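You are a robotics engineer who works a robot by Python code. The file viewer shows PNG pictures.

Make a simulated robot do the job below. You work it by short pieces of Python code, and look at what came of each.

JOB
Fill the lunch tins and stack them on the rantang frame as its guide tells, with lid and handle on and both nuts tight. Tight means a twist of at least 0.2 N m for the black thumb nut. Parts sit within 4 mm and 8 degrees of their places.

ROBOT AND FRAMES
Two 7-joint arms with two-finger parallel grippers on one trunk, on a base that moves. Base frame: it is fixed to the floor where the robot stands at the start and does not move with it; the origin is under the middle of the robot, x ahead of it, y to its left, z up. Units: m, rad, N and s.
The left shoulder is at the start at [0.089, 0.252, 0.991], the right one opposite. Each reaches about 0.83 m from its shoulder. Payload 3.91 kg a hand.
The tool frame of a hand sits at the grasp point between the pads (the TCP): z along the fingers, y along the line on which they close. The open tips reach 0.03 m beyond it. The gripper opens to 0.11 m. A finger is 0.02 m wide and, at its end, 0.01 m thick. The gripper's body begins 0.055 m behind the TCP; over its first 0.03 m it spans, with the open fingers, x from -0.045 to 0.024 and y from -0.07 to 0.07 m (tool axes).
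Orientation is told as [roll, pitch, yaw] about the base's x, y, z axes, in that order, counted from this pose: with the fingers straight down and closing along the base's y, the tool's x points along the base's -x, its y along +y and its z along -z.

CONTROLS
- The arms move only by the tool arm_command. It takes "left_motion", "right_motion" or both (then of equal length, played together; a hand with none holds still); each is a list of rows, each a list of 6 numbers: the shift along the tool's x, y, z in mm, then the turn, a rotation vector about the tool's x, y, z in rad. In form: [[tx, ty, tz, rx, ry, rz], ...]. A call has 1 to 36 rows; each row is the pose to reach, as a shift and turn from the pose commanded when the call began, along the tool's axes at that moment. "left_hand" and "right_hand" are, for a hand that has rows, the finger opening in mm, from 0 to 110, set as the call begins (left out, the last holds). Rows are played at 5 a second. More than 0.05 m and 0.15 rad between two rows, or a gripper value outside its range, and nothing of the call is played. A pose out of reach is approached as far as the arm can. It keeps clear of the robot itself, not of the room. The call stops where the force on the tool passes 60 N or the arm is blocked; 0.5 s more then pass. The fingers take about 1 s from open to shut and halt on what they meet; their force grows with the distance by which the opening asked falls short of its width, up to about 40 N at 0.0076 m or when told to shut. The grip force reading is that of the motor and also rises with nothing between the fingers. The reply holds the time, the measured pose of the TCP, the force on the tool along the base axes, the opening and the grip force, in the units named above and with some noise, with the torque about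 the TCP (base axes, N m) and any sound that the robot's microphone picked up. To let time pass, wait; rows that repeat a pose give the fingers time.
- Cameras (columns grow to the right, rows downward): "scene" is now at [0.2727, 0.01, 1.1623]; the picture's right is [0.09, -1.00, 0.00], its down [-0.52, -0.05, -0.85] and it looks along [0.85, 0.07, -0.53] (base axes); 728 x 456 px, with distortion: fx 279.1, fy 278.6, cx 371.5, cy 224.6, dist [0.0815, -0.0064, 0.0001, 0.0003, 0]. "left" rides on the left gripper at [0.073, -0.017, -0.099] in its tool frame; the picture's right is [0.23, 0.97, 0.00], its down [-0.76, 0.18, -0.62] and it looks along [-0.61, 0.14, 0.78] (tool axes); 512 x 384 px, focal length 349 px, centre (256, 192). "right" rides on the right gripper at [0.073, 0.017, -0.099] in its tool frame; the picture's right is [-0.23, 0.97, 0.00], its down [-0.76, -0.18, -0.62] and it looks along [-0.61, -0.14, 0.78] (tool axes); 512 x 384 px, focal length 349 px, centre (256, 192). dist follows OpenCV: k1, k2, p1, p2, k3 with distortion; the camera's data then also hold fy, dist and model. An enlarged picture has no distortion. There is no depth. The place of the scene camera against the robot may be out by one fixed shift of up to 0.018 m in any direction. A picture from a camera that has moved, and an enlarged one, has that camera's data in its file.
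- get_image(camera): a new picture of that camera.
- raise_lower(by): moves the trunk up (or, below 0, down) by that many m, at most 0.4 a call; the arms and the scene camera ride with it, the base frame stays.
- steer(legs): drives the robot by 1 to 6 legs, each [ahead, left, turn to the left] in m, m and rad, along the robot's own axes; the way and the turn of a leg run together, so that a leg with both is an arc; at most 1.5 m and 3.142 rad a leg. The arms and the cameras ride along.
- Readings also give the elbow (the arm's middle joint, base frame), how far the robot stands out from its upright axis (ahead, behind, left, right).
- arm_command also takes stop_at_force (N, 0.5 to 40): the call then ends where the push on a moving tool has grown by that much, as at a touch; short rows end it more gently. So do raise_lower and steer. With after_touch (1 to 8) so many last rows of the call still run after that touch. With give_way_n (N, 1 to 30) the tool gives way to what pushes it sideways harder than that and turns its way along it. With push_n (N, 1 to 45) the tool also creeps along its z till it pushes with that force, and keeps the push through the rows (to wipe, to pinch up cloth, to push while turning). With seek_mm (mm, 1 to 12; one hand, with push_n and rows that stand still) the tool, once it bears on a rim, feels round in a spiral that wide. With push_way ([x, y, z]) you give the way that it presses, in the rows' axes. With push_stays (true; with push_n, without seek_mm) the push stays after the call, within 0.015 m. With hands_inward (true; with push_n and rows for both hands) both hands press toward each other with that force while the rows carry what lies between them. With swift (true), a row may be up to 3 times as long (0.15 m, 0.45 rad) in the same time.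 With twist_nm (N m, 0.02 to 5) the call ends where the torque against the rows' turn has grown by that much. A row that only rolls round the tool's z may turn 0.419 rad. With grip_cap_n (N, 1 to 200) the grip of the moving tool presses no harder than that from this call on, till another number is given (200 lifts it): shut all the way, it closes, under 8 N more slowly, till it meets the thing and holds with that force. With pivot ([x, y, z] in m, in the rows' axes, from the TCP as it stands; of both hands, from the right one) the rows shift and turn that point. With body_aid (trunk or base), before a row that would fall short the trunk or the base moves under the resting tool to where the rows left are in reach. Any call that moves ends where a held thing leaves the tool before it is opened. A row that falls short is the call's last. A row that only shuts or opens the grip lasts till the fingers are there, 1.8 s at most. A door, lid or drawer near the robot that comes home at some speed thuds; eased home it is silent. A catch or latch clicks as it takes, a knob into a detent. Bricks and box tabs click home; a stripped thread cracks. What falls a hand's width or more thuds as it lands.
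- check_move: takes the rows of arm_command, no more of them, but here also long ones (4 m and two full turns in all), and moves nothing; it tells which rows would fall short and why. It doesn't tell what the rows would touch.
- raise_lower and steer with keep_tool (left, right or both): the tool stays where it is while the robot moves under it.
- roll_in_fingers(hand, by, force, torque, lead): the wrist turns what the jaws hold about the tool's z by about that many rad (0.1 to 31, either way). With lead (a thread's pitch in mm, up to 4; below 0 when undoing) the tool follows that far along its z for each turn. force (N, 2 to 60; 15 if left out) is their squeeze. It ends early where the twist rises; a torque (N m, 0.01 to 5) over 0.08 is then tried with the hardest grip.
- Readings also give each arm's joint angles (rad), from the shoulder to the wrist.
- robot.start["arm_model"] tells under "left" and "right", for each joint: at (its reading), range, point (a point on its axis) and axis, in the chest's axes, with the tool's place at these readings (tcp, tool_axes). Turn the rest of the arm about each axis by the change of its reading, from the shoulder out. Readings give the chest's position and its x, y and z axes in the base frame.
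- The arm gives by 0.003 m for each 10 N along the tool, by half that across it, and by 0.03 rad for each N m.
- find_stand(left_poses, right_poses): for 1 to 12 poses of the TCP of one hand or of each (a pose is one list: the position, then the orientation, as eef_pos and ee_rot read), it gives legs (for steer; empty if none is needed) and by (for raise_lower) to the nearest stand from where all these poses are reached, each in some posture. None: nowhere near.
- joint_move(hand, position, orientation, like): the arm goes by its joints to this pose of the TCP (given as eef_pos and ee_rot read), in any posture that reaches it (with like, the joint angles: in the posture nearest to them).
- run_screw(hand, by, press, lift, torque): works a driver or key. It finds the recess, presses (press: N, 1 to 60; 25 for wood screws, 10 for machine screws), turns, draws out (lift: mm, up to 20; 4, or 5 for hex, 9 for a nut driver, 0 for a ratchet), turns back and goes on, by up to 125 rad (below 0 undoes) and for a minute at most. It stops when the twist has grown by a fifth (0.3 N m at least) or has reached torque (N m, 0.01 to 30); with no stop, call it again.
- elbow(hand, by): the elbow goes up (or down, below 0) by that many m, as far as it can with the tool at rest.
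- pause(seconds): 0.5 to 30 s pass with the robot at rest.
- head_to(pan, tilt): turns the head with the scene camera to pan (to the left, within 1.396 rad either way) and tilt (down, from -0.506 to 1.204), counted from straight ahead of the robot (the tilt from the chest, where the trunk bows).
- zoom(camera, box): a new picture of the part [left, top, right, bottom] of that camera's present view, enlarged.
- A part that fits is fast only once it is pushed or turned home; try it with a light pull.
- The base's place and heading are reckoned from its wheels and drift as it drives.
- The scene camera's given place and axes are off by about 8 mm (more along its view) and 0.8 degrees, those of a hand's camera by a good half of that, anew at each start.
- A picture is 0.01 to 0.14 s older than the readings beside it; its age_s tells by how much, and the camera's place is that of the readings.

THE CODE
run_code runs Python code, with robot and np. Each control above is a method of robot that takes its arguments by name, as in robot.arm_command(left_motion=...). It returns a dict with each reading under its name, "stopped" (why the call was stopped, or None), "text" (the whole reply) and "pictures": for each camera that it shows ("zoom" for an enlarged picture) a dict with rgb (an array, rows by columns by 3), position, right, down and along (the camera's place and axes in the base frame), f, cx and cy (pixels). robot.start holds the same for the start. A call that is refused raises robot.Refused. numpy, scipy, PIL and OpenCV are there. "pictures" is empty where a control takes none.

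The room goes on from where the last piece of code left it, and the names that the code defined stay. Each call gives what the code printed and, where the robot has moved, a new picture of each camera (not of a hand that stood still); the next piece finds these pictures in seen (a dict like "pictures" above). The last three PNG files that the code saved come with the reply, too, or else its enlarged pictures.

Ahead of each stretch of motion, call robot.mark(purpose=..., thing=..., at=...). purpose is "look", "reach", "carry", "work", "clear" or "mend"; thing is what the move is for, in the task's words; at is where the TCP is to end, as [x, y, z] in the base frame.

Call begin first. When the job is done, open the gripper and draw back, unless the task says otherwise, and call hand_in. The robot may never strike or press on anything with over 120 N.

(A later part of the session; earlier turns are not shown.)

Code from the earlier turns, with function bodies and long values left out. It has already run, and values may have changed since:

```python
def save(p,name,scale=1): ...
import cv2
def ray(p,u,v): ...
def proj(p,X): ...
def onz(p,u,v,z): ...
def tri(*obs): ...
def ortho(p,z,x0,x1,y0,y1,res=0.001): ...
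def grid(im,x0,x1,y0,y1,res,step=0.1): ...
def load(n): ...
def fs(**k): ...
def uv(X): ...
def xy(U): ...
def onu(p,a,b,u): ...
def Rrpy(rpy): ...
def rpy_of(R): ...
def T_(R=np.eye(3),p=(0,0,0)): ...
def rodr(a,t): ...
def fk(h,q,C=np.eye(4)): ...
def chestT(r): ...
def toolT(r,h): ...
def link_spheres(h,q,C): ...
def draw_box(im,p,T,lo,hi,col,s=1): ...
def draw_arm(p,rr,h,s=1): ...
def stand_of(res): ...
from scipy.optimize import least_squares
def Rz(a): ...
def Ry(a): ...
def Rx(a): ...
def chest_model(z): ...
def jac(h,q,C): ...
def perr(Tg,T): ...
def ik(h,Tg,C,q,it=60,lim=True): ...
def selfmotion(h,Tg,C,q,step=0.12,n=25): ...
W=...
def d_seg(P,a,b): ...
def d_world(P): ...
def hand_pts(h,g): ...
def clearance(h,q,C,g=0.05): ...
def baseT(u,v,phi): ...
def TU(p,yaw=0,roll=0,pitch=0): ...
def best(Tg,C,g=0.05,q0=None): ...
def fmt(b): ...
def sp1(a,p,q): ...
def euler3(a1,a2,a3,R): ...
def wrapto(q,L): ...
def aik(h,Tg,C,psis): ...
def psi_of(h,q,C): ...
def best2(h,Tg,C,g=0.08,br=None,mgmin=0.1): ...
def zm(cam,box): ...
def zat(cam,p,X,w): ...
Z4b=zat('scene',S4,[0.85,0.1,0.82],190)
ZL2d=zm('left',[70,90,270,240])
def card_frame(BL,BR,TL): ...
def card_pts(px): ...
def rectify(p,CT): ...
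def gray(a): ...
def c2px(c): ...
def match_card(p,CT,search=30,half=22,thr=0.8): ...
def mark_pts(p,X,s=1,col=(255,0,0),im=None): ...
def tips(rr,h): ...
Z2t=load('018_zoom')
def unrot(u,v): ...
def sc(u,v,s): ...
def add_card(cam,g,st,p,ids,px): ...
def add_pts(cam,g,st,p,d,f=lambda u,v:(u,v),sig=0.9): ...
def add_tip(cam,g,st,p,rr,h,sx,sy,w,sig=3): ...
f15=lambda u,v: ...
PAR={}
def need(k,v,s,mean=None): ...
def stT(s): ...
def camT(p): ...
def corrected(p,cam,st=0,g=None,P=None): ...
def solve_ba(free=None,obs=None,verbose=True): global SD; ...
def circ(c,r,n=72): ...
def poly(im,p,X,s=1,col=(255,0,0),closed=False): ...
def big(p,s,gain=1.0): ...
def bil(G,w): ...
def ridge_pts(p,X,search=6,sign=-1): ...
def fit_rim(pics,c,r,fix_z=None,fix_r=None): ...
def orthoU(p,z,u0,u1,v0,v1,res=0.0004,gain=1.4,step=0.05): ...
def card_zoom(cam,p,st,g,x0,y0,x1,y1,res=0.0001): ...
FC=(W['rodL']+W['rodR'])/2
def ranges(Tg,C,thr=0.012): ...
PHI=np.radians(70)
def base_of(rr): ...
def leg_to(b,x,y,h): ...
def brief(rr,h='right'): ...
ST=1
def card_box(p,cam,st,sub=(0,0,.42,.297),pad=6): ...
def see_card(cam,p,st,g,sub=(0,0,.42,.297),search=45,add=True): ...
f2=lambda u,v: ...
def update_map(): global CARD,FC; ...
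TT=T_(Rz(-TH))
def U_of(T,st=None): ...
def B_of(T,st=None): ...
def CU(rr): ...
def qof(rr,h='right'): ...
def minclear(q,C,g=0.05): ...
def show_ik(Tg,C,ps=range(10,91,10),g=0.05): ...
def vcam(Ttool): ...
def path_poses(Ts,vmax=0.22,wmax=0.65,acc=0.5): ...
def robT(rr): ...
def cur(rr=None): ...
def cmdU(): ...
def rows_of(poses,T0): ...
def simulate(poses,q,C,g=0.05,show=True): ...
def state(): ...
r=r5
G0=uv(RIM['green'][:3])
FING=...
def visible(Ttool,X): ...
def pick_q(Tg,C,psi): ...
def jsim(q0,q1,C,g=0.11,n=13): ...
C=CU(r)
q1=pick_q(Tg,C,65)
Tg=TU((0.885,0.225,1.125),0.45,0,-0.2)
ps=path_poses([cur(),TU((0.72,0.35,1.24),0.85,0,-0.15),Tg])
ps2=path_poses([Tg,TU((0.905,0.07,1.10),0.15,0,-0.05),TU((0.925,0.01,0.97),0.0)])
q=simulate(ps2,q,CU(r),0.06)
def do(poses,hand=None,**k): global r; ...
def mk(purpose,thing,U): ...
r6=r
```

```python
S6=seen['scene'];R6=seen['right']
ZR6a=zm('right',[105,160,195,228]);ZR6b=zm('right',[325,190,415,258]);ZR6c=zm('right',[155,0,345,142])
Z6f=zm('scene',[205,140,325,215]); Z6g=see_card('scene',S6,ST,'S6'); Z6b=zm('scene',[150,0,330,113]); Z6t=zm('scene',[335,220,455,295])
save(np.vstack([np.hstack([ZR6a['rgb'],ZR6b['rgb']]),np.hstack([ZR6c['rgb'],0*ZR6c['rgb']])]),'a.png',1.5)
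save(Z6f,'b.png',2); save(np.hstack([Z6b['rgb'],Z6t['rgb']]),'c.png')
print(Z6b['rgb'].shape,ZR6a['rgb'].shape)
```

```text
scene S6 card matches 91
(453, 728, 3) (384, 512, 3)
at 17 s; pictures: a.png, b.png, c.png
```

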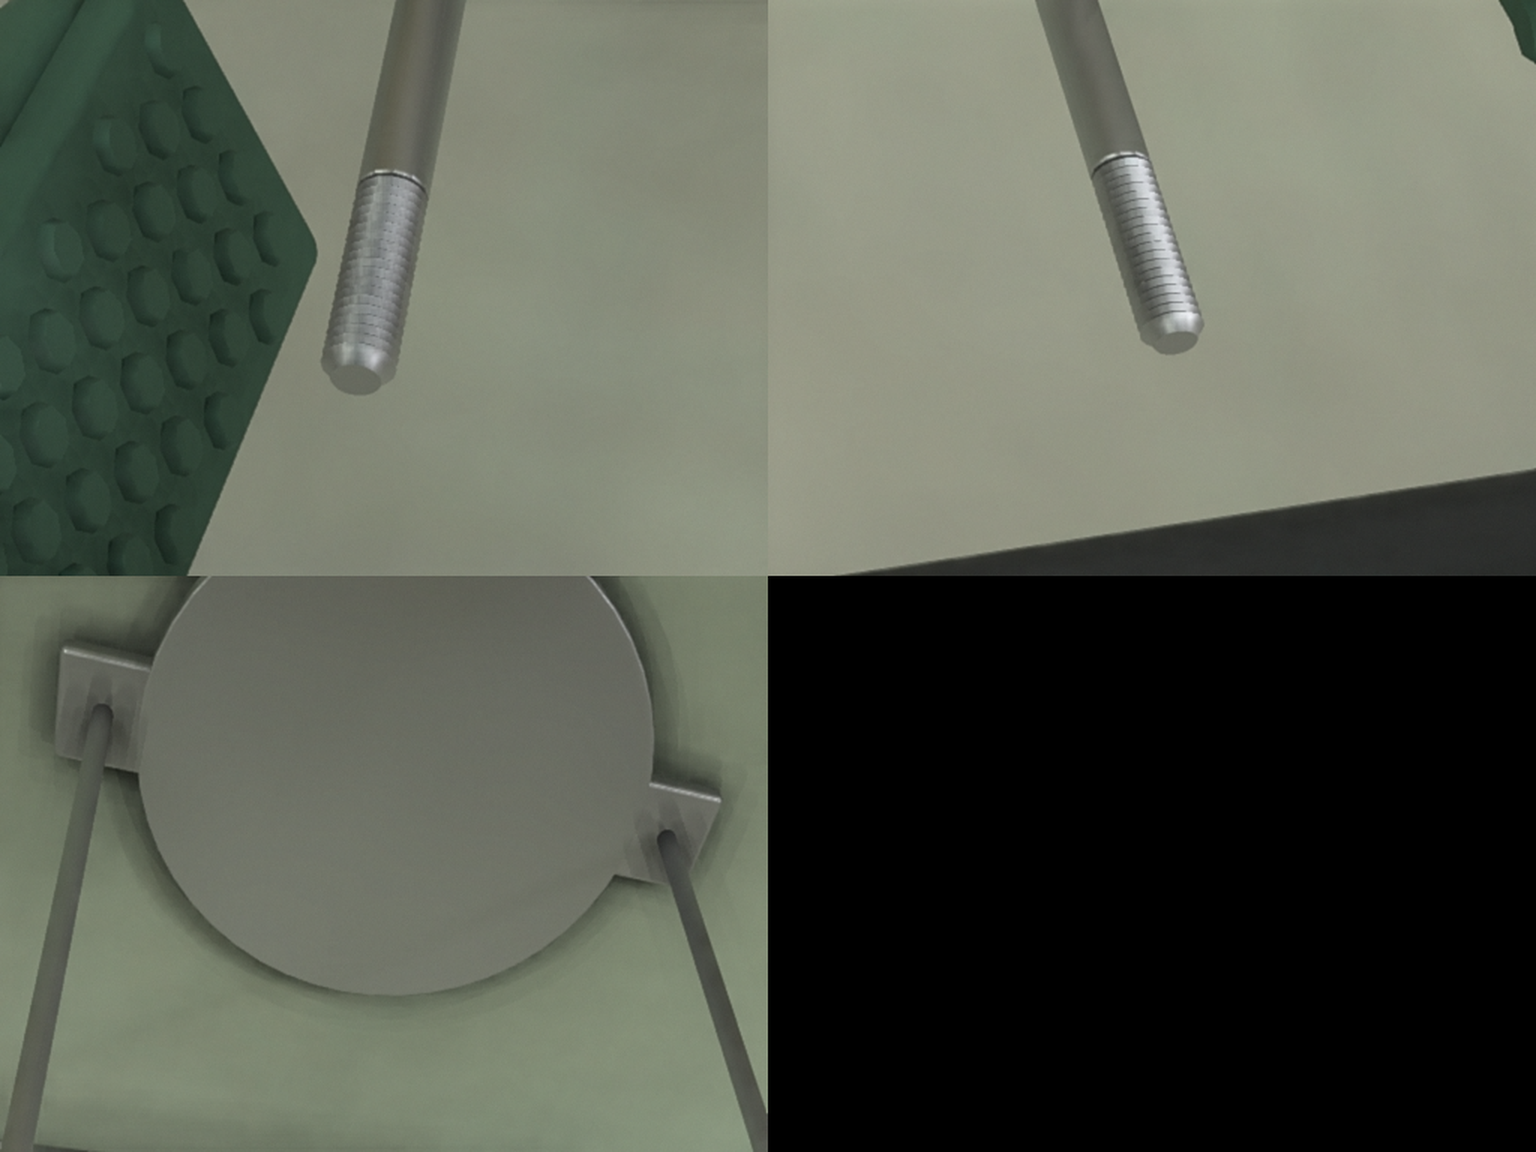

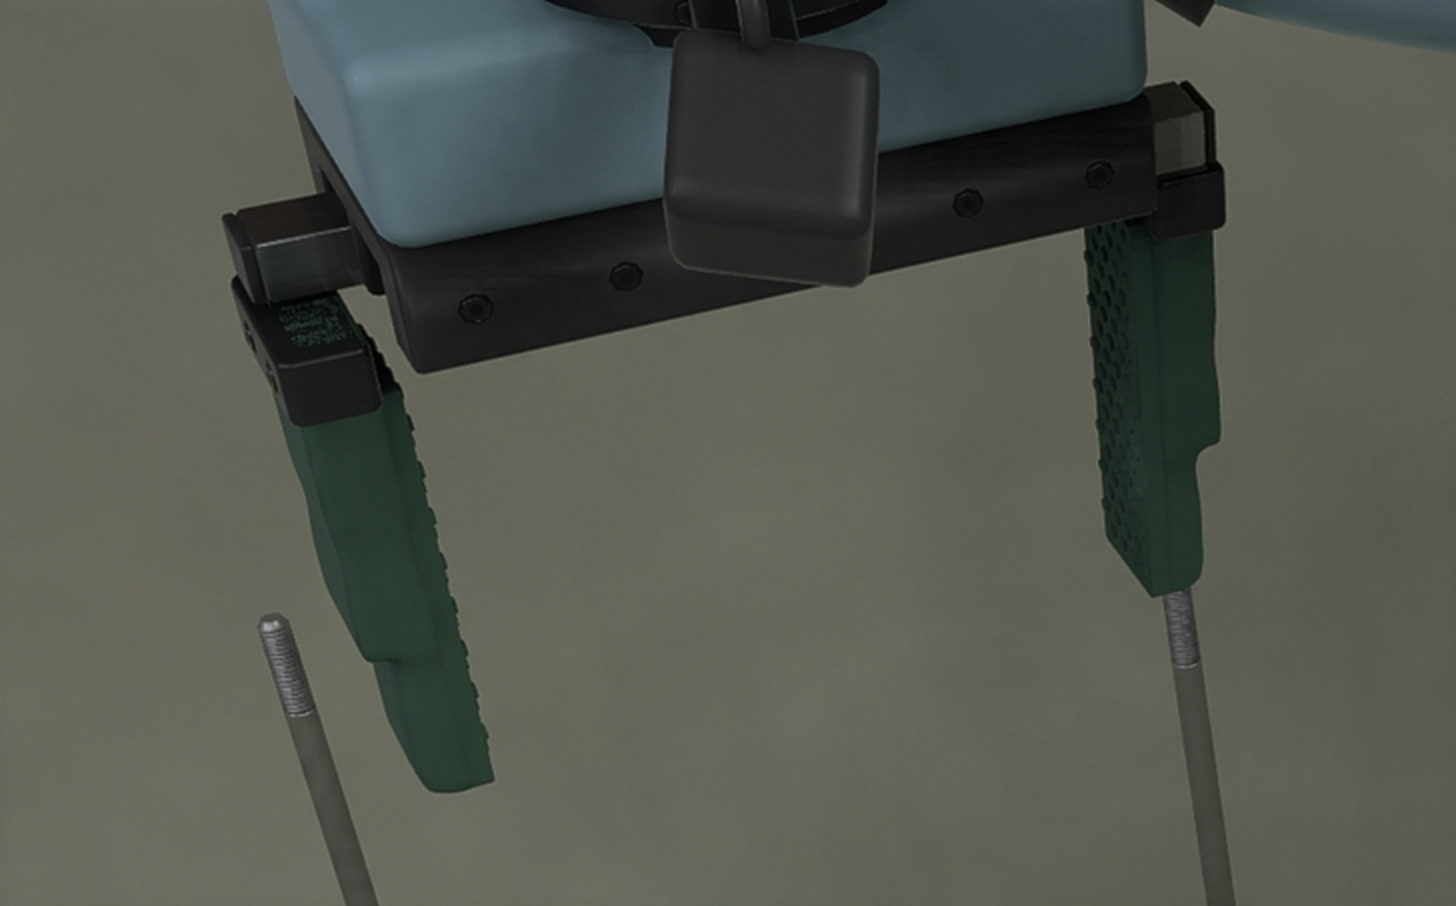

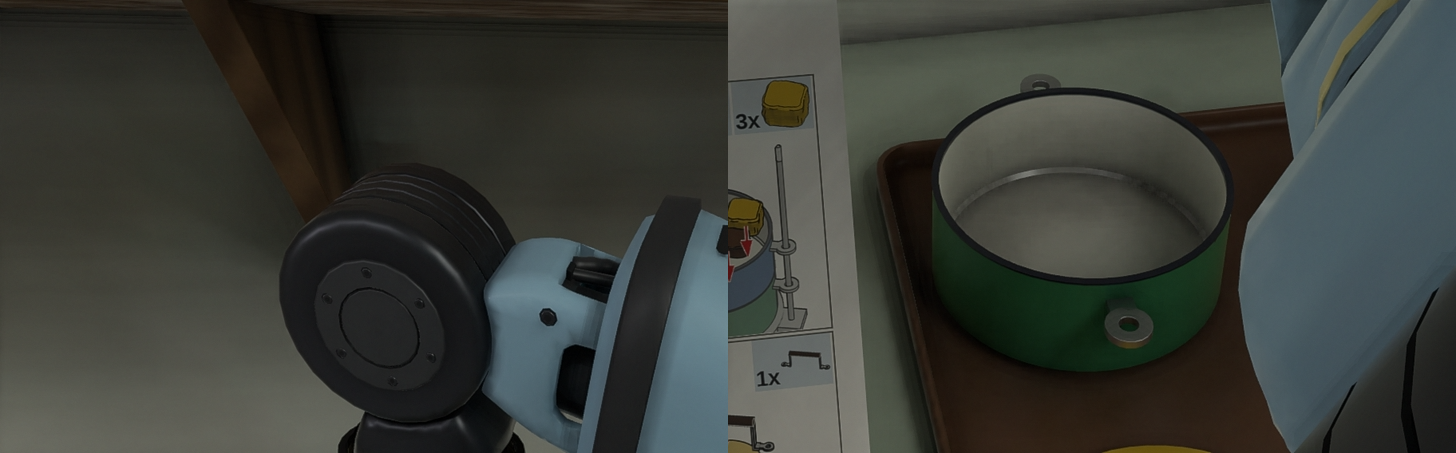

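```python
add_pts('right','R6',ST,ZR6a,dict(rodR=(356,379)),f15,1.2); add_pts('right','R6',ST,ZR6b,dict(rodL=(408,343)),f15,1.2)
add_pts('scene','S6',ST,Z6f,dict(rodL=(273,618)),f2); add_pts('scene','S6',ST,Z6t,dict(greenF=(400.5,323.5)))
for sx,sy,w in[(1,1,(494,780)),(1,-1,(1153,597)),(-1,-1,(1108,538))]: add_tip('scene','S6',ST,Z6f,r6,'right',sx,sy,f2(*w),1.5)
solve_ba(); update_map()
def cU(p,cam,g=None,st=None):
    q=corrected(p,cam,ST if st is None else st,g); R=TT[:3,:3]
    for k in('position','right','down','along'): q[k]=R@q[k]
    return q
c=cU(ZR6c,'right','R6')
for z in(0.805,0.81): print('feet',z,onz(c,*f15(103,136),z).round(4),onz(c,*f15(667,261),z).round(4))
c=cU(Z6b,'scene','S6')
def onU(p,a,b,u): o,d=ray(p,a,b); return (o+d*(u-o[0])/d[0]).round(4)
print('bracket at wall',onU(c,322,15,1.15),onU(c,348,170,1.15),'hyp',[onU(c,230,0,u) for u in(0.96,1.0)],[onU(c,325,205,u) for u in (1.1,1.13)])
print('wall base',onz(cU(R6,'right','R6'),256,152,0.803),onz(cU(R6,'right','R6'),20,124,0.803))
c6t=cU(Z6t,'scene','S6'); print('greenB',onz(c6t,312,87,0.854),'greenF',uv(PAR[('p','greenF')]))
x,e,k=fit_rim([c6t,cU(Z4b,'scene','S4',0),cU(Z2t,'scene','S2',0),cU(ZL2d,'left','L4',0)],G0,0.0685); print(x,e,k); G0=x[:3]
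for k in('blueL','blueR','whiteF','redL','redR','knob','nut1','nut2'): print(k,uv(PAR[('p',k)]))
```

```text
rms 0.66 n 1123 bad [('S4', 'tip', (1, 1), np.float64(5.8))]
scene [ -4.7  -5.8  -3.9   5.9   0.  -14.7] +- [0.4 3.4 2.2 0.6 0.9 0.7]
shift [ 3.4  2.6 -2.9] +- [0.4 0.5 4.1]
pad [ 9.9  1.6 29.7] +- [0.1 0.1 0.7]
left [-4.2  2.4  2.3  1.8 -6.   4.1] +- [0.2 0.5 0.6 1.2 1.2 1. ]
right [ 1.2 -3.3 -6.2  3.5  4.9  1.7] +- [0.2 0.5 0.7 1.  1.1 1. ]
('st', 1) [ -0.4   3.9 -11.5] +- [0.7 0.6 0.8]
rods [0.9876 0.3505 1.0572] [0.9832 0.1782 1.0571] 0.1724 [1.1 0.6 0.9] card top [0.8247 0.0755 1.0652]
feet 0.805 [0.984  0.1783 0.805 ] [0.9882 0.3516 0.805 ]
feet 0.81 [0.9815 0.1786 0.81  ] [0.9857 0.3497 0.81  ]
bracket at wall [1.15   0.2841 1.4011] [1.15   0.2878 1.3325] hyp [array([0.96  , 0.277 , 1.3994]), array([1.    , 0.2876, 1.4009])] [array([1.1   , 0.2922, 1.3196]), array([1.13  , 0.2993, 1.3173])]
wall base [1.15044865 0.30626458 0.803     ] [ 1.15802462 -0.03127905  0.803     ]
greenB [ 1.03074857 -0.04593112  0.854     ] greenF [ 0.8581 -0.049   0.8545]
[ 0.94369678 -0.04694116  0.8644116   0.0687936 ] 0.29530175853272056 243
blueL [ 0.7263 -0.1414  0.8543]
blueR [ 0.7273 -0.3131  0.8569]
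whiteF [ 0.8262 -0.2428  0.8555]
redL [ 0.8796 -0.4196  0.8532]
redR [ 0.8768 -0.5931  0.8526]
knob [ 0.754  -0.045   0.8333]
nut1 [ 0.9562 -0.3722  0.8159]
nut2 [ 0.7657 -0.5127  0.8224]
at 17 s; pictures: none, as the robot has not moved
```

```python
W['shelf']=(0.90,1.398); W['gtop']=(0.829,1.066)
_dw=d_world if '_dw' not in globals() else _dw
def d_world(P):
    out=_dw(P); d2=d_seg(P[:,[0,2]],np.array([0.97,1.40]),np.array([1.15,1.268]))
    inside=(P[:,0]-0.97)*0.591+(P[:,2]-1.40)*0.806>0; d2=np.where(inside,0,d2)
    out['bracket']=np.minimum(np.hypot(d2,np.maximum(0,np.abs(P[:,1]-0.30)-0.02)),np.hypot(d2,np.maximum(0,np.abs(P[:,1]+0.575)-0.02))); return out
ROB_CAM=(np.linalg.inv(robT(r6))@np.r_[corrected(S6,'scene',0)['position'],1]); ROB_CH=np.linalg.inv(robT(r6))@chestT(r6)
def sight(q,B,X):
    o=(B@ROB_CAM)[:3]; T,sp=link_spheres('right',q,B@ROB_CH); hp,hr=hand_pts('right',0.003)
    P=np.vstack([[s[0] for s in sp],hp@T[:3,:3].T+T[:3,3]]); R=np.r_[[s[1] for s in sp],hr]
    return [round(float((d_seg(P,o,np.array(x))-R).min()),3) for x in X]
FA=np.arctan2(*(W['rodL']-W['rodR'])[[0,1]])*-1; print('frame angle',FA)
def frameU(X,Y,z):  # X along the rod line to the right, Y toward the wall
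    return np.array([FC[0]+Y*np.cos(FA)+X*np.sin(FA),FC[1]+Y*np.sin(FA)-X*np.cos(FA),z])
for v in(0.3,0.37):
  B=baseT(0.215,v,PHI); C=B@ROB_CH
  for z in(1.115,1.067,0.98,0.92,0.857):
    Tg=TU(frameU(0,-0.0685,z),FA+np.pi/2); s=''
    for psi in(20,30,45,60,80,100):
        q=pick_q(Tg,C,psi)
        s+=' | %d --'%psi if q is None else ' | %d %s%.0f %s'%(psi,minclear(q,C,0.003)[0][:4],1000*minclear(q,C,0.003)[1],sight(q,B,[W['rodL'],W['rodR']]) if z==1.067 else '')
    print(v,z,s)
  q=pick_q(TU(frameU(0,-0.0685,0.857),FA+np.pi/2),C,20)
  for z in(0.92,0.98,1.04,1.115):
    for zz in np.linspace(z-0.06,z,6): q,ok=ik('right',TU(frameU(0,-0.0685,zz),FA+np.pi/2),C,q)
    print('   rising',z,ok,round(np.degrees(psi_of('right',q,C))),q.round(2),minclear(q,C,0.003))
```

```text
frame angle -0.025531305370702854
0.3 1.115  | 20 shel-1  | 30 shel1  | 45 shel6  | 60 shel15  | 80 shel33  | 100 shel37 
0.3 1.067  | 20 shel20 [0.053, 0.019] | 30 shel24 [0.053, 0.029] | 45 shel34 [0.053, 0.029] | 60 shel48 [0.053, 0.029] | 80 guid66 [0.053, 0.029] | 100 guid66 [0.053, 0.029]
0.3 0.98  | 20 guid30  | 30 guid30  | 45 guid30  | 60 guid30  | 80 guid30  | 100 guid26 
0.3 0.92  | 20 guid42  | 30 guid42  | 45 guid42  | 60 guid29  | 80 guid4  | 100 guid-23 
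0.3 0.857  | 20 guid13  | 30 guid8  | 45 guid-3  | 60 guid-17  | 80 guid-37  | 100 guid-57 
   rising 0.92 True 21 [ 0.29  2.16 -1.06  1.74  2.45 -0.58 -0.99] ('guide', 0.042, 'wrist')
   rising 0.98 True 23 [ 0.39  2.28 -1.08  1.77  2.5  -0.69 -1.03] ('guide', 0.03, 'hand')
   rising 1.04 True 25 [ 0.46  2.39 -1.07  1.77  2.54 -0.83 -1.06] ('shelf', 0.039, 'fore')
   rising 1.115 True 27 [ 0.52  2.51 -1.03  1.72  2.6  -1.01 -1.1 ] ('shelf', 0.0, 'fore')
0.37 1.115  | 20 shel2  | 30 shel6  | 45 shel12  | 60 shel22  | 80 shel37  | 100 shel37 
0.37 1.067  | 20 shel23 [0.059, 0.009] | 30 shel28 [0.062, 0.017] | 45 shel39 [0.062, 0.017] | 60 shel53 [0.062, 0.017] | 80 guid66 [0.062, 0.017] | 100 guid66 [0.062, 0.017]
0.37 0.98  | 20 guid30  | 30 guid30  | 45 guid30  | 60 guid30  | 80 guid30  | 100 guid23 
0.37 0.92  | 20 guid42  | 30 guid42  | 45 guid42  | 60 guid25  | 80 guid-1  | 100 guid-28 
0.37 0.857  | 20 guid10  | 30 guid4  | 45 guid-9  | 60 guid-25  | 80 guid-48  | 100 guid-56 
   rising 0.92 True 22 [ 0.54  2.16 -1.34  1.72  2.43 -0.59 -1.13] ('guide', 0.042, 'wrist')
   rising 0.98 True 24 [ 0.59  2.29 -1.31  1.75  2.47 -0.71 -1.16] ('guide', 0.029, 'hand')
   rising 1.04 True 27 [ 0.62  2.4  -1.27  1.75  2.51 -0.85 -1.19] ('shelf', 0.043, 'fore')
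   rising 1.115 True 29 [ 0.65  2.52 -1.2   1.7   2.56 -1.04 -1.23] ('shelf', 0.005, 'fore')
at 17 s; pictures: none, as the robot has not moved
```

```python
ga=0.0175; GP=np.array([0.9440-0.0683*np.sin(ga),-0.0472+0.0683*np.cos(ga),0.8745])
ps=path_poses([cur(),TU((0.905,0.09,1.115),0.2,0,-0.08),TU((0.935,0.015,1.02),ga),TU((GP[0],GP[1],0.925),ga)]); print(len(ps)); q=simulate(ps,qof(r),CU(r),0.05)
print(robot.check_move(right_motion=rows_of(ps,cur()))['text'])
c=[minclear(ik('right',T,CU(r),q)[0],CU(r),0.05) for T in ps]; print(c)
```

```text
11
 sim end q [ 2.3   2.   -1.99  1.64  1.41 -1.5   0.87] psi 93 worst ('guide', 0.03, 'hand', 8)
every row is in reach
[('shelf', 0.044, 'wrist'), ('shelf', 0.041, 'wrist'), ('shelf', 0.037, 'wrist'), ('shelf', 0.037, 'wrist'), ('shelf', 0.046, 'wrist'), ('shelf', 0.074, 'wrist'), ('guide', 0.072, 'hand'), ('guide', 0.045, 'hand'), ('guide', 0.03, 'hand'), ('guide', 0.034, 'hand'), ('guide', 0.036, 'hand')]
at 17 s; pictures: scene
```

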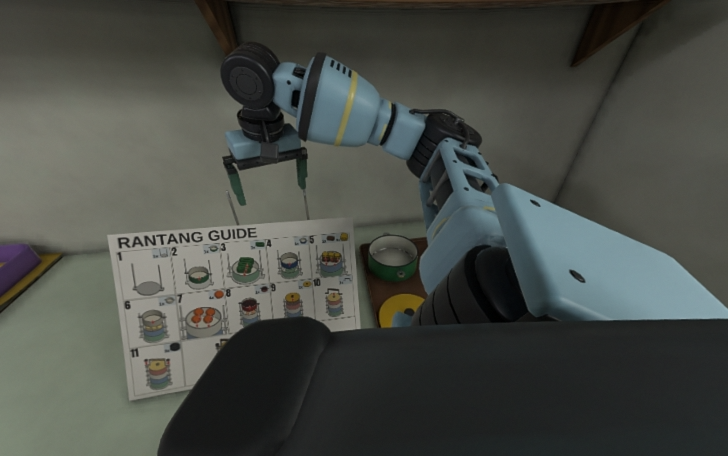

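```python
do(ps,hand=30); r7=r
R7=robot.get_image(camera='right')['pictures']['right']; c7=cU(R7,'right','R7')
x,e,k=fit_rim([c7],G0,0.0688,fix_r=0.0688); print(x,e,k)
x,e,k=fit_rim([c7],G0,0.0688,fix_r=0.0688,fix_z=0.8644); print(x,e,k)
im=big(c7,2.5); poly(im,c7,circ(G0,0.0688),2.5); mark_pts(c7,[[1.0307,-0.046,0.854]],2.5,im=im); save(im,'a.png')
```

```text
t 19.7 stopped None | tcp [0.8912, 0.3076, 0.9242] [0.006, -0.005, 0.334] F [-0.3, 0.1, 0.3] Tq [0.04, 0.02, -0.01] grip 0.0303 0.0 q [1.962, 1.957, -1.824, 1.637, 1.543, -1.344, 0.887] base [0.1925, 0.1071, 1.53]
   > right joints allow a turn about the tool's z of: [2.094, -3.84]
  U tcp [0.9434 0.0235 0.9242] rpy [ 0.006 -0.005  0.023] psi 81 clear ('guide', 0.037, 'hand')
[0.79559552 0.03815    1.02608265 0.0688    ] 0.0 1
[ 0.94304009 -0.04760216  0.8644      0.0688    ] 5.1802546974233366e-05 2
at 20 s; pictures: scene, right, a.png
```

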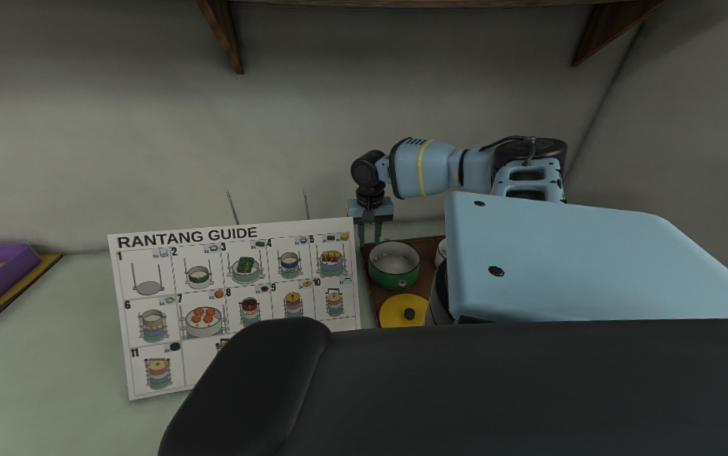

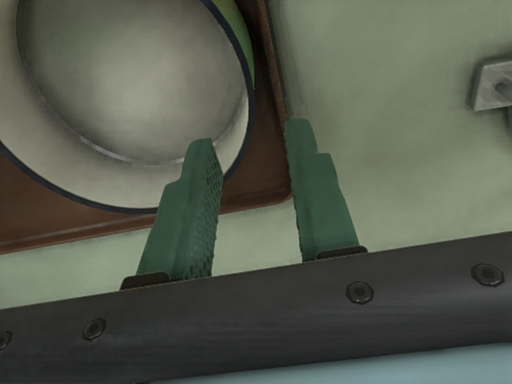

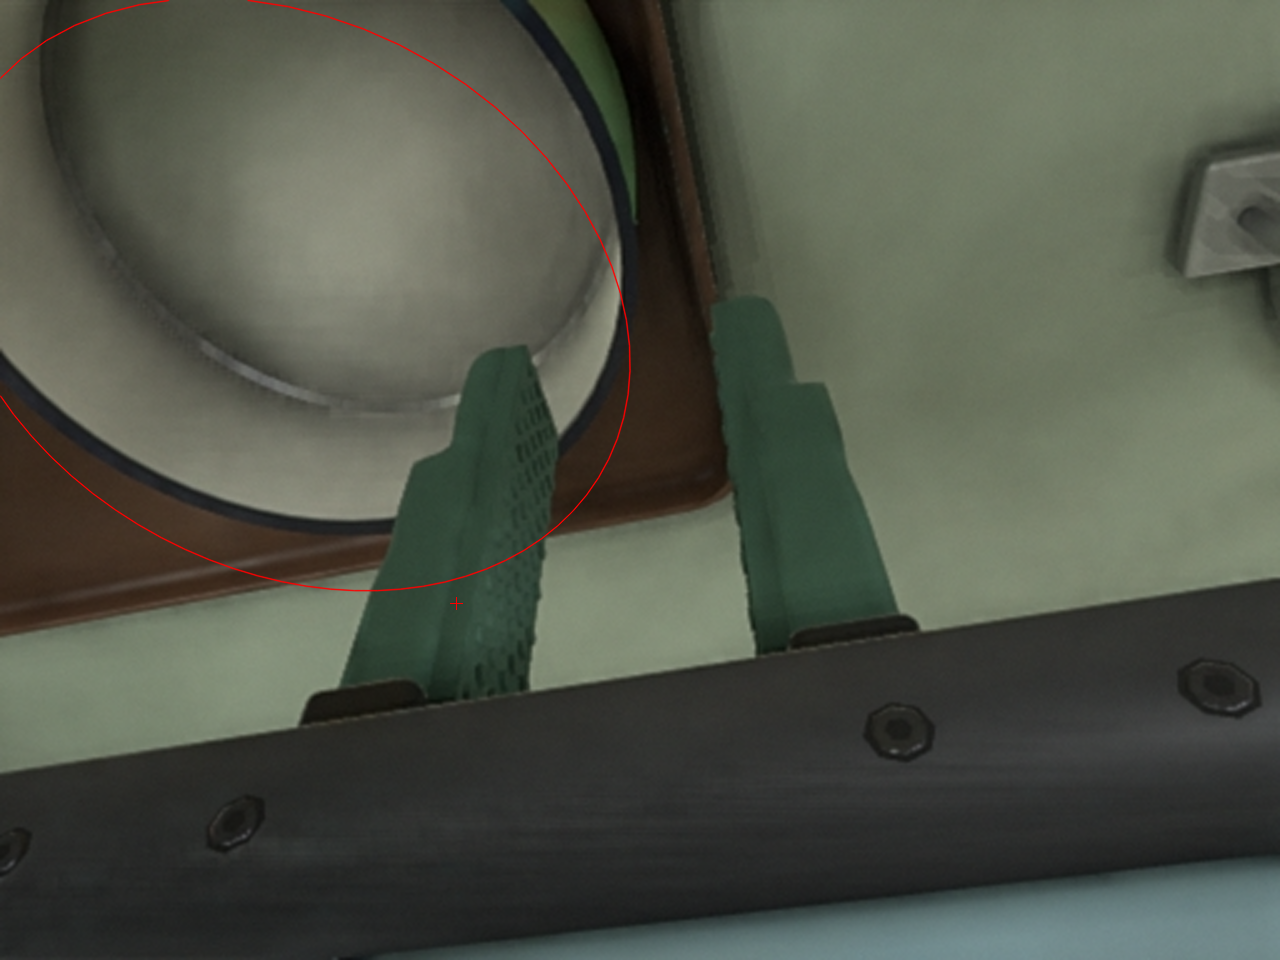

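```python
Z7t=zm('scene',[335,220,455,295]); Z7u=zm('scene',[340,255,460,330])
save(np.hstack([big(Z6t,1,1.4),big(Z7t,1,1.4)]),'a.png'); save(big(Z7u,1.5,1.4),'b.png')
print({k:v for k,v in R7.items() if k!='rgb'}); print(r['text'])
```

```text
{'position': array([0.8173, 0.2993, 1.0233]), 'right': array([-0.1016,  0.9948,  0.006 ]), 'down': array([0.777 , 0.0755, 0.625 ]), 'along': array([ 0.6213,  0.0682, -0.7806]), 'f': 348.9, 'cx': 256.0, 'cy': 192.0, 'age_s': 0.043}
time: 19.7
left_eef_pos: [-0.0097, 0.5962, 1.2435]
left_ee_rot: [0.003, -0.003, 1.532]
left_force: [-0.2, -0.6, -0.3]
left_ft_torque: [-0.02, -0.01, -0.01]
left_grip_width: 0.11
left_finger_force: 0.1
left_joint angles: [2.281, 0.663, -1.342, 1.56, -1.276, 2.005, -2.147]
left_elbow: [-0.2326, 0.4338, 1.2964]
right_eef_pos: [0.8912, 0.3076, 0.9242]
right_ee_rot: [0.006, -0.005, 0.334]
right_force: [-0.3, 0.1, 0.3]
right_ft_torque: [0.04, 0.02, -0.01]
right_grip_width: 0.0303
right_finger_force: 0.0
right_joint angles: [1.962, 1.957, -1.824, 1.637, 1.543, -1.344, 0.887]
right_elbow: [0.7627, 0.035, 1.1813]
right joints allow a turn about the tool's z of: [2.094, -3.84]
trunk travel left (down, up): [-0.452, 0.063]
robot x, y, heading: [0.1925, 0.1071, 1.53]
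stands out: [0.532, 0.28, 0.508, 0.74]
chest position: [0.1921, 0.1358, 1.1993]
chest axes: [[0.0354, 0.9361, -0.3499], [-0.9993, 0.0378, 0.0], [0.0132, 0.3496, 0.9368]]
head pan, tilt: [-1.389, 0.62]
at 20 s; pictures: a.png, b.png
```

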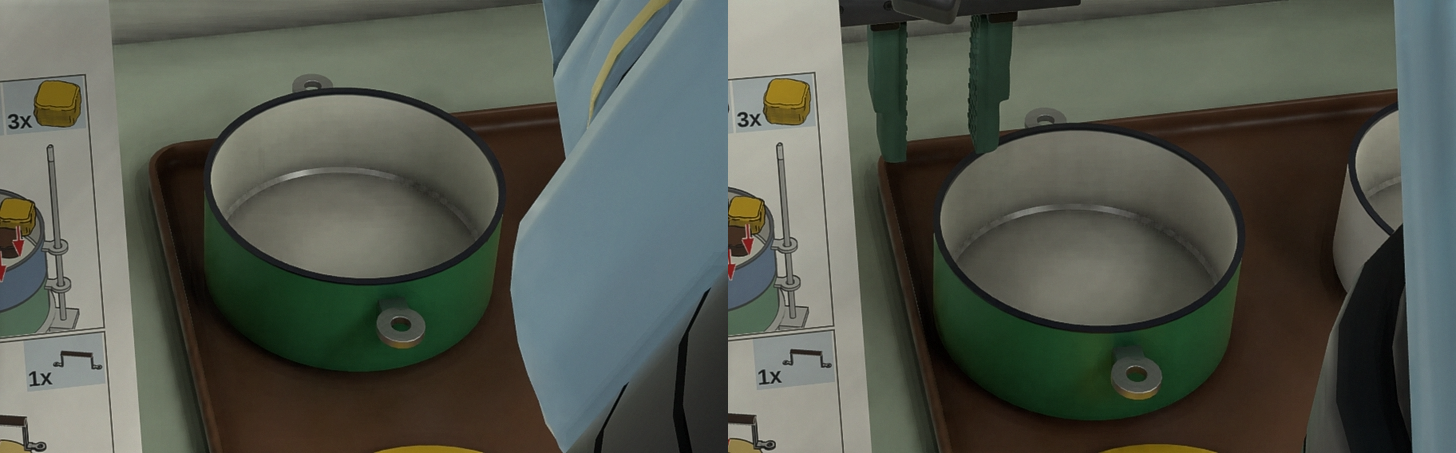

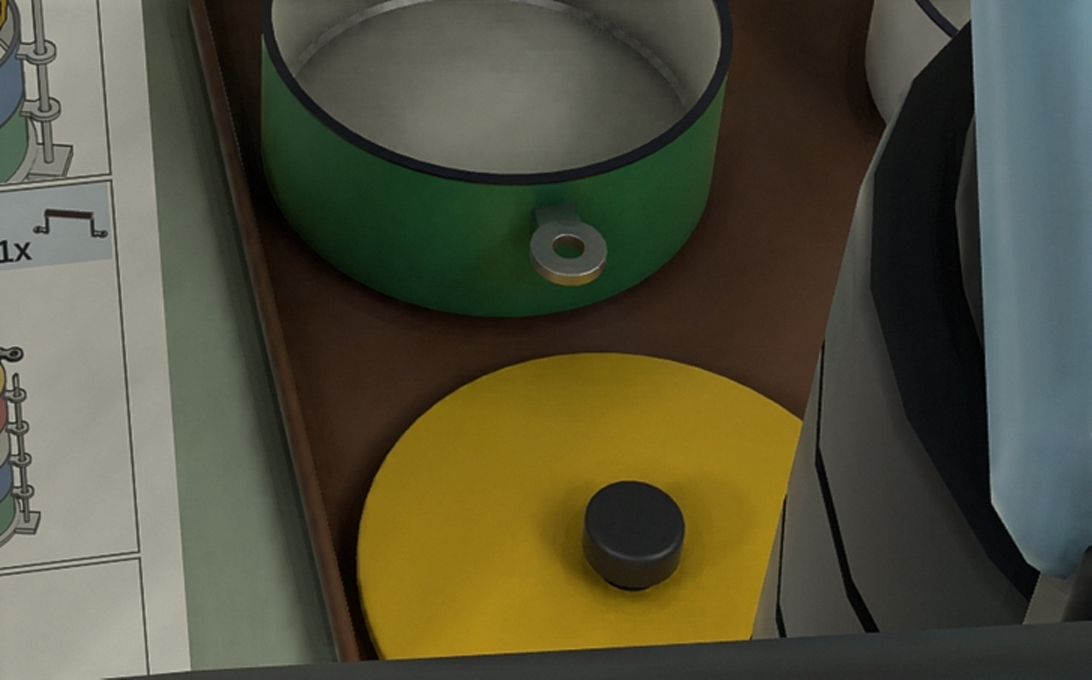

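```python
c7t=cU(Z7t,'scene'); c7u=cU(Z7u,'scene')
lf=onz(c7t,408,374,0.8545); lb=onz(c7t,317,121,0.8545); print(lf,lb,onz(c7u,*f15(568,246),0.8545),np.linalg.norm(lf-lb),np.arctan2(*(lb-lf)[[1,0]]))
G1=(lf+lb)/2+[0,0,0.01]
print('scene',fit_rim([c7t],G1,0.0688,fix_r=0.0688,fix_z=0.8644))
print('hand',fit_rim([c7],G1,0.0688,fix_r=0.0688,fix_z=0.8644)); print('hand free z',fit_rim([c7],G1,0.0688,fix_r=0.0688)); x,e,k=fit_rim([c7,c7t],G1,0.0688); print('both',x,e,k)
im=big(c7,2.5); poly(im,c7,circ(x[:3],x[3]),2.5); save(im,'a.png')
```

```text
[ 0.82641465 -0.04330169  0.8545    ] [ 0.99807802 -0.04025765  0.8545    ] [ 0.82677167 -0.04341631  0.8545    ] 0.17169035674741567 0.01773071807502977
scene (array([ 0.91559925, -0.04304843,  0.8644    ,  0.0688    ]), np.float64(9.836400582940996e-05), 2)
hand (array([ 0.91689102, -0.04317813,  0.8644    ,  0.0688    ]), np.float64(0.0), 4)
hand free z (array([ 0.83680067, -0.02229548,  1.02608265,  0.0688    ]), np.float64(0.0), 1)
both [ 0.90992771 -0.04168213  0.86544586  0.06786023] 3.157221706295843e-07 1
at 20 s; pictures: a.png
```

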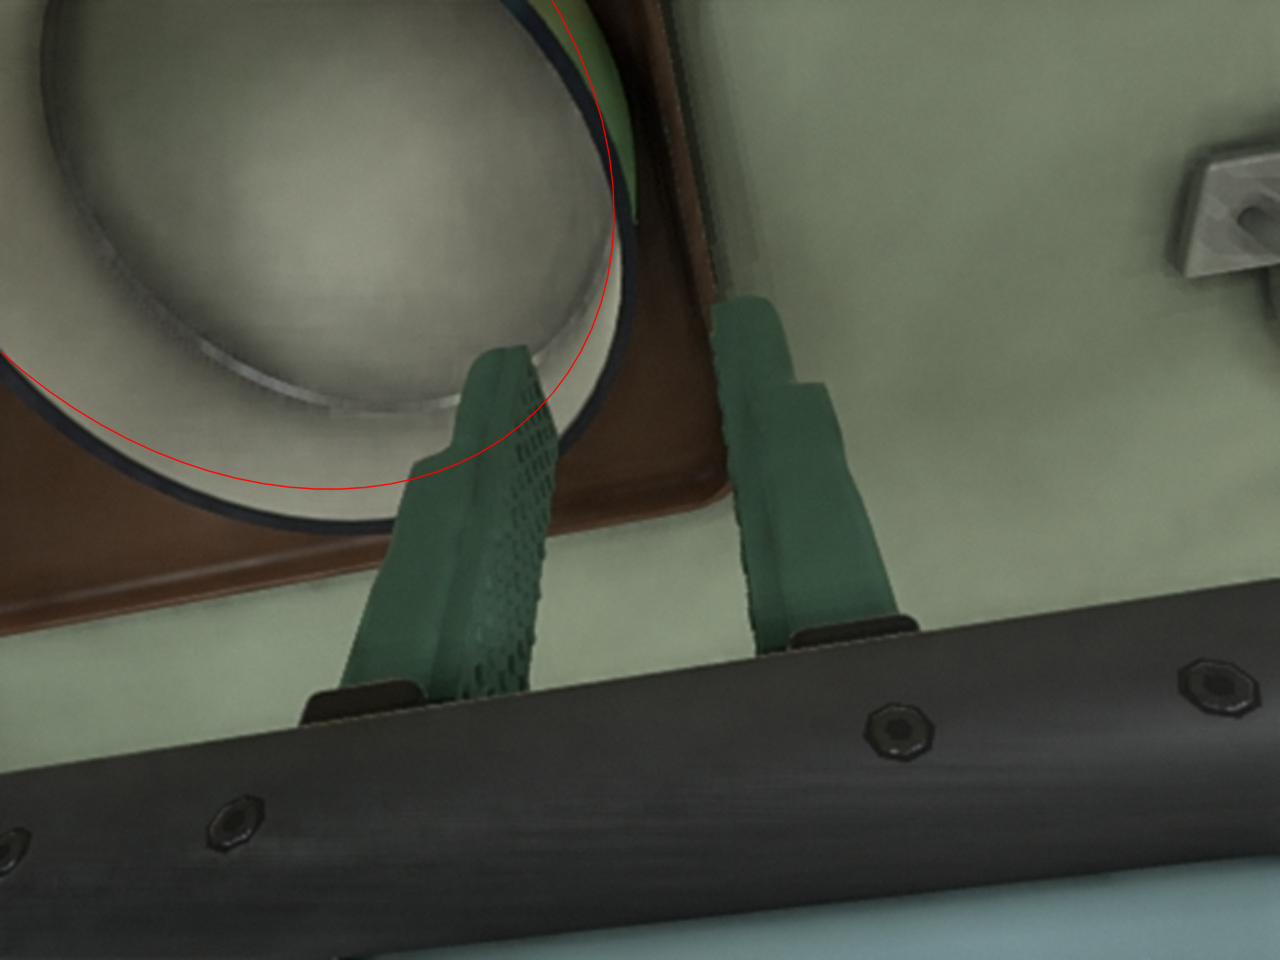

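```python
def edge_pts(p,X,cen,search,sign=-1,thr=3.0,G=None):
    """strongest step along the outward normal of projected closed curve X (sign -1: bright inside)"""
    if G is None: G=cv2.GaussianBlur(np.asarray(p['rgb']).min(2).astype(np.float32),(0,0),1.0)
    w=proj(p,X); t=np.roll(w,-1,0)-np.roll(w,1,0); n=np.c_[t[:,1],-t[:,0]]; n/=np.linalg.norm(n,axis=1)[:,None]
    n*=np.sign(np.sum(n*(w-proj(p,cen)),1))[:,None]
    s=np.arange(-search,search+.01,.25); pts=w[:,None]+s[None,:,None]*n[:,None]; v=bil(G,pts); out=[];idx=[]
    H,Wd=G.shape
    for i in range(len(w)):
        if pts[i].min()<1 or pts[i,:,0].max()>Wd-2 or pts[i,:,1].max()>H-2: continue
        g=sign*np.gradient(v[i])*4; g=np.convolve(g,np.ones(3)/3,'same'); j=np.argmax(g)
        if 2<j<len(s)-3 and g[j]>thr: out.append(w[i]+s[j]*n[i]); idx.append(i)
    return np.array(out).reshape(-1,2)
def onplane(p,w,c,n):
    d=np.array([ray(p,*a)[1] for a in w]); o=np.array(p['position']); return o+d*(((c-o)@n)/(d@n))[:,None]
def fit_in(pics,c,r=0.0668,free=(0,1),searches=(0.008,0.004,0.002),n0=(0,0),mask=None):
    x=np.r_[c,r,n0].astype(float); free=list(free)
    def nrm(x): n=np.array([x[4],x[5],1.]); return n/np.linalg.norm(n)
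    def ring(x):
        n=nrm(x); e1=np.cross([0,1,0],n);e1/=np.linalg.norm(e1);e2=np.cross(n,e1);t=np.linspace(0,2*np.pi,181)[:-1]
        return x[:3]+x[3]*(np.outer(np.cos(t),e1)+np.outer(np.sin(t),e2))
    for se in searches:
        pts=[edge_pts(p,ring(x),x[:3],max(2.5,se*p['f']/np.linalg.norm(x[:3]-p['position'])*0.8)) for p in pics]
        if mask: pts=[w[mask(p,w)] if len(w) else w for p,w in zip(pics,pts)]
        def f(y):
            z=x.copy(); z[free]=y
            return 1000*np.concatenate([np.linalg.norm(onplane(p,w,z[:3],nrm(z))-z[:3],axis=1)-z[3] for p,w in zip(pics,pts) if len(w)])
        s=least_squares(f,x[free],loss='cauchy',f_scale=max(0.4,se*200)); x[free]=s.x
    print('   fit',x.round(4),'med',np.median(np.abs(s.fun)).round(2),'n',[len(w) for w in pts]); return x,ring(x),pts
print(robot.get_image(camera='right')['text'])
R7=robot.get_image(camera='right')['pictures']['right']; c7=cU(R7,'right'); Z7t=zm('scene',[335,220,455,295]); c7t=cU(Z7t,'scene')
x1,rg,pts=fit_in([c7t],G1); x2,rg2,pts2=fit_in([c7],G1,searches=(0.012,0.006,0.002)); x3,rg3,_=fit_in([c7,c7t],x2[:3],free=(0,1,2,3))
im=big(c7,2); poly(im,c7,rg,2); poly(im,c7,rg2,2,(0,255,255)); save(im,'a.png')
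im=big(c7t,2,1.4); poly(im,c7t,rg,2); poly(im,c7t,rg2,2,(0,255,255)); save(im,'b.png')
```

```text
taken
   fit [ 0.9108 -0.0414  0.8645  0.0668  0.      0.    ] med 0.34 n [180]
   fit [ 0.9218 -0.0417  0.8645  0.0668  0.      0.    ] med 0.22 n [84]
   fit [ 0.9356 -0.0485  0.8424  0.0691  0.      0.    ] med 0.31 n [25, 180]
at 20 s; pictures: a.png, b.png
```

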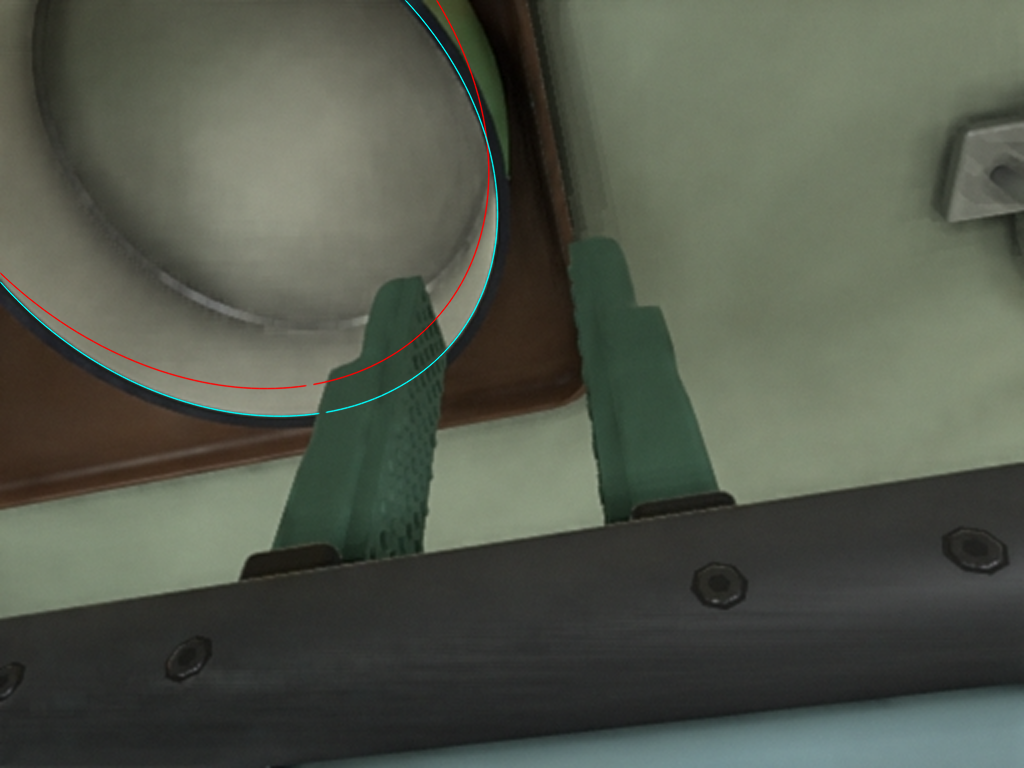

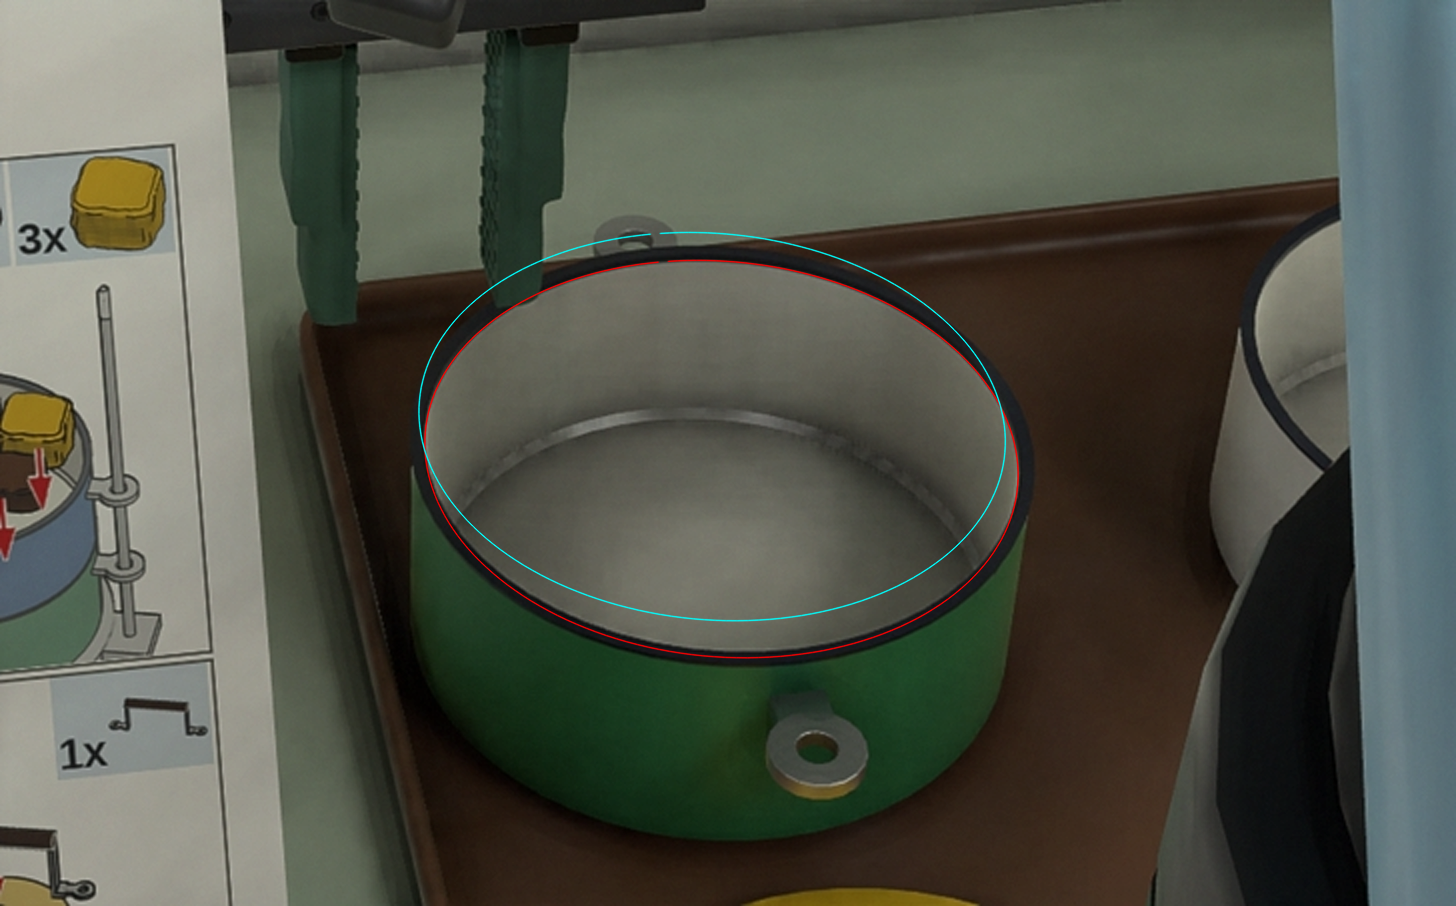

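```python
def tipsU(rr,h='right'):
    T=U_of(toolT(rr,h));g=rr[h+'_grip_width']/2+PAR['pad'][1]
    return np.array([[x,y,0.03] for y in(-g,g) for x in(-.01,.01)])@T[:3,:3].T+T[:3,3]
save(mark_pts(c7t,tipsU(r),2,im=big(c7t,2,1.4)),'a.png')
z=cU(zm('right',[400,30,512,114]),'right'); im=big(z,1.5); mark_pts(z,[[*W['rodR'][:2],0.807]],1.5,im=im); poly(im,z,[[*W['rodR'][:2],0.807],W['rodR']],1.5); save(im,'b.png')
cR6=cU(R6,'right','R6')
o1=ortho(c7,0.812,0.85,1.2,-0.15,0.25,0.0006); o2=ortho(cR6,0.812,0.85,1.2,-0.15,0.25,0.0006); o3=ortho(c7t,0.812,0.85,1.2,-0.15,0.25,0.0006)
save(np.hstack([grid(o,0.85,1.2,-0.15,0.25,0.0006,0.05) for o in(o1,o2,o3)]),'c.png',0.9)
```

```text
at 20 s; pictures: a.png, b.png, c.png
```

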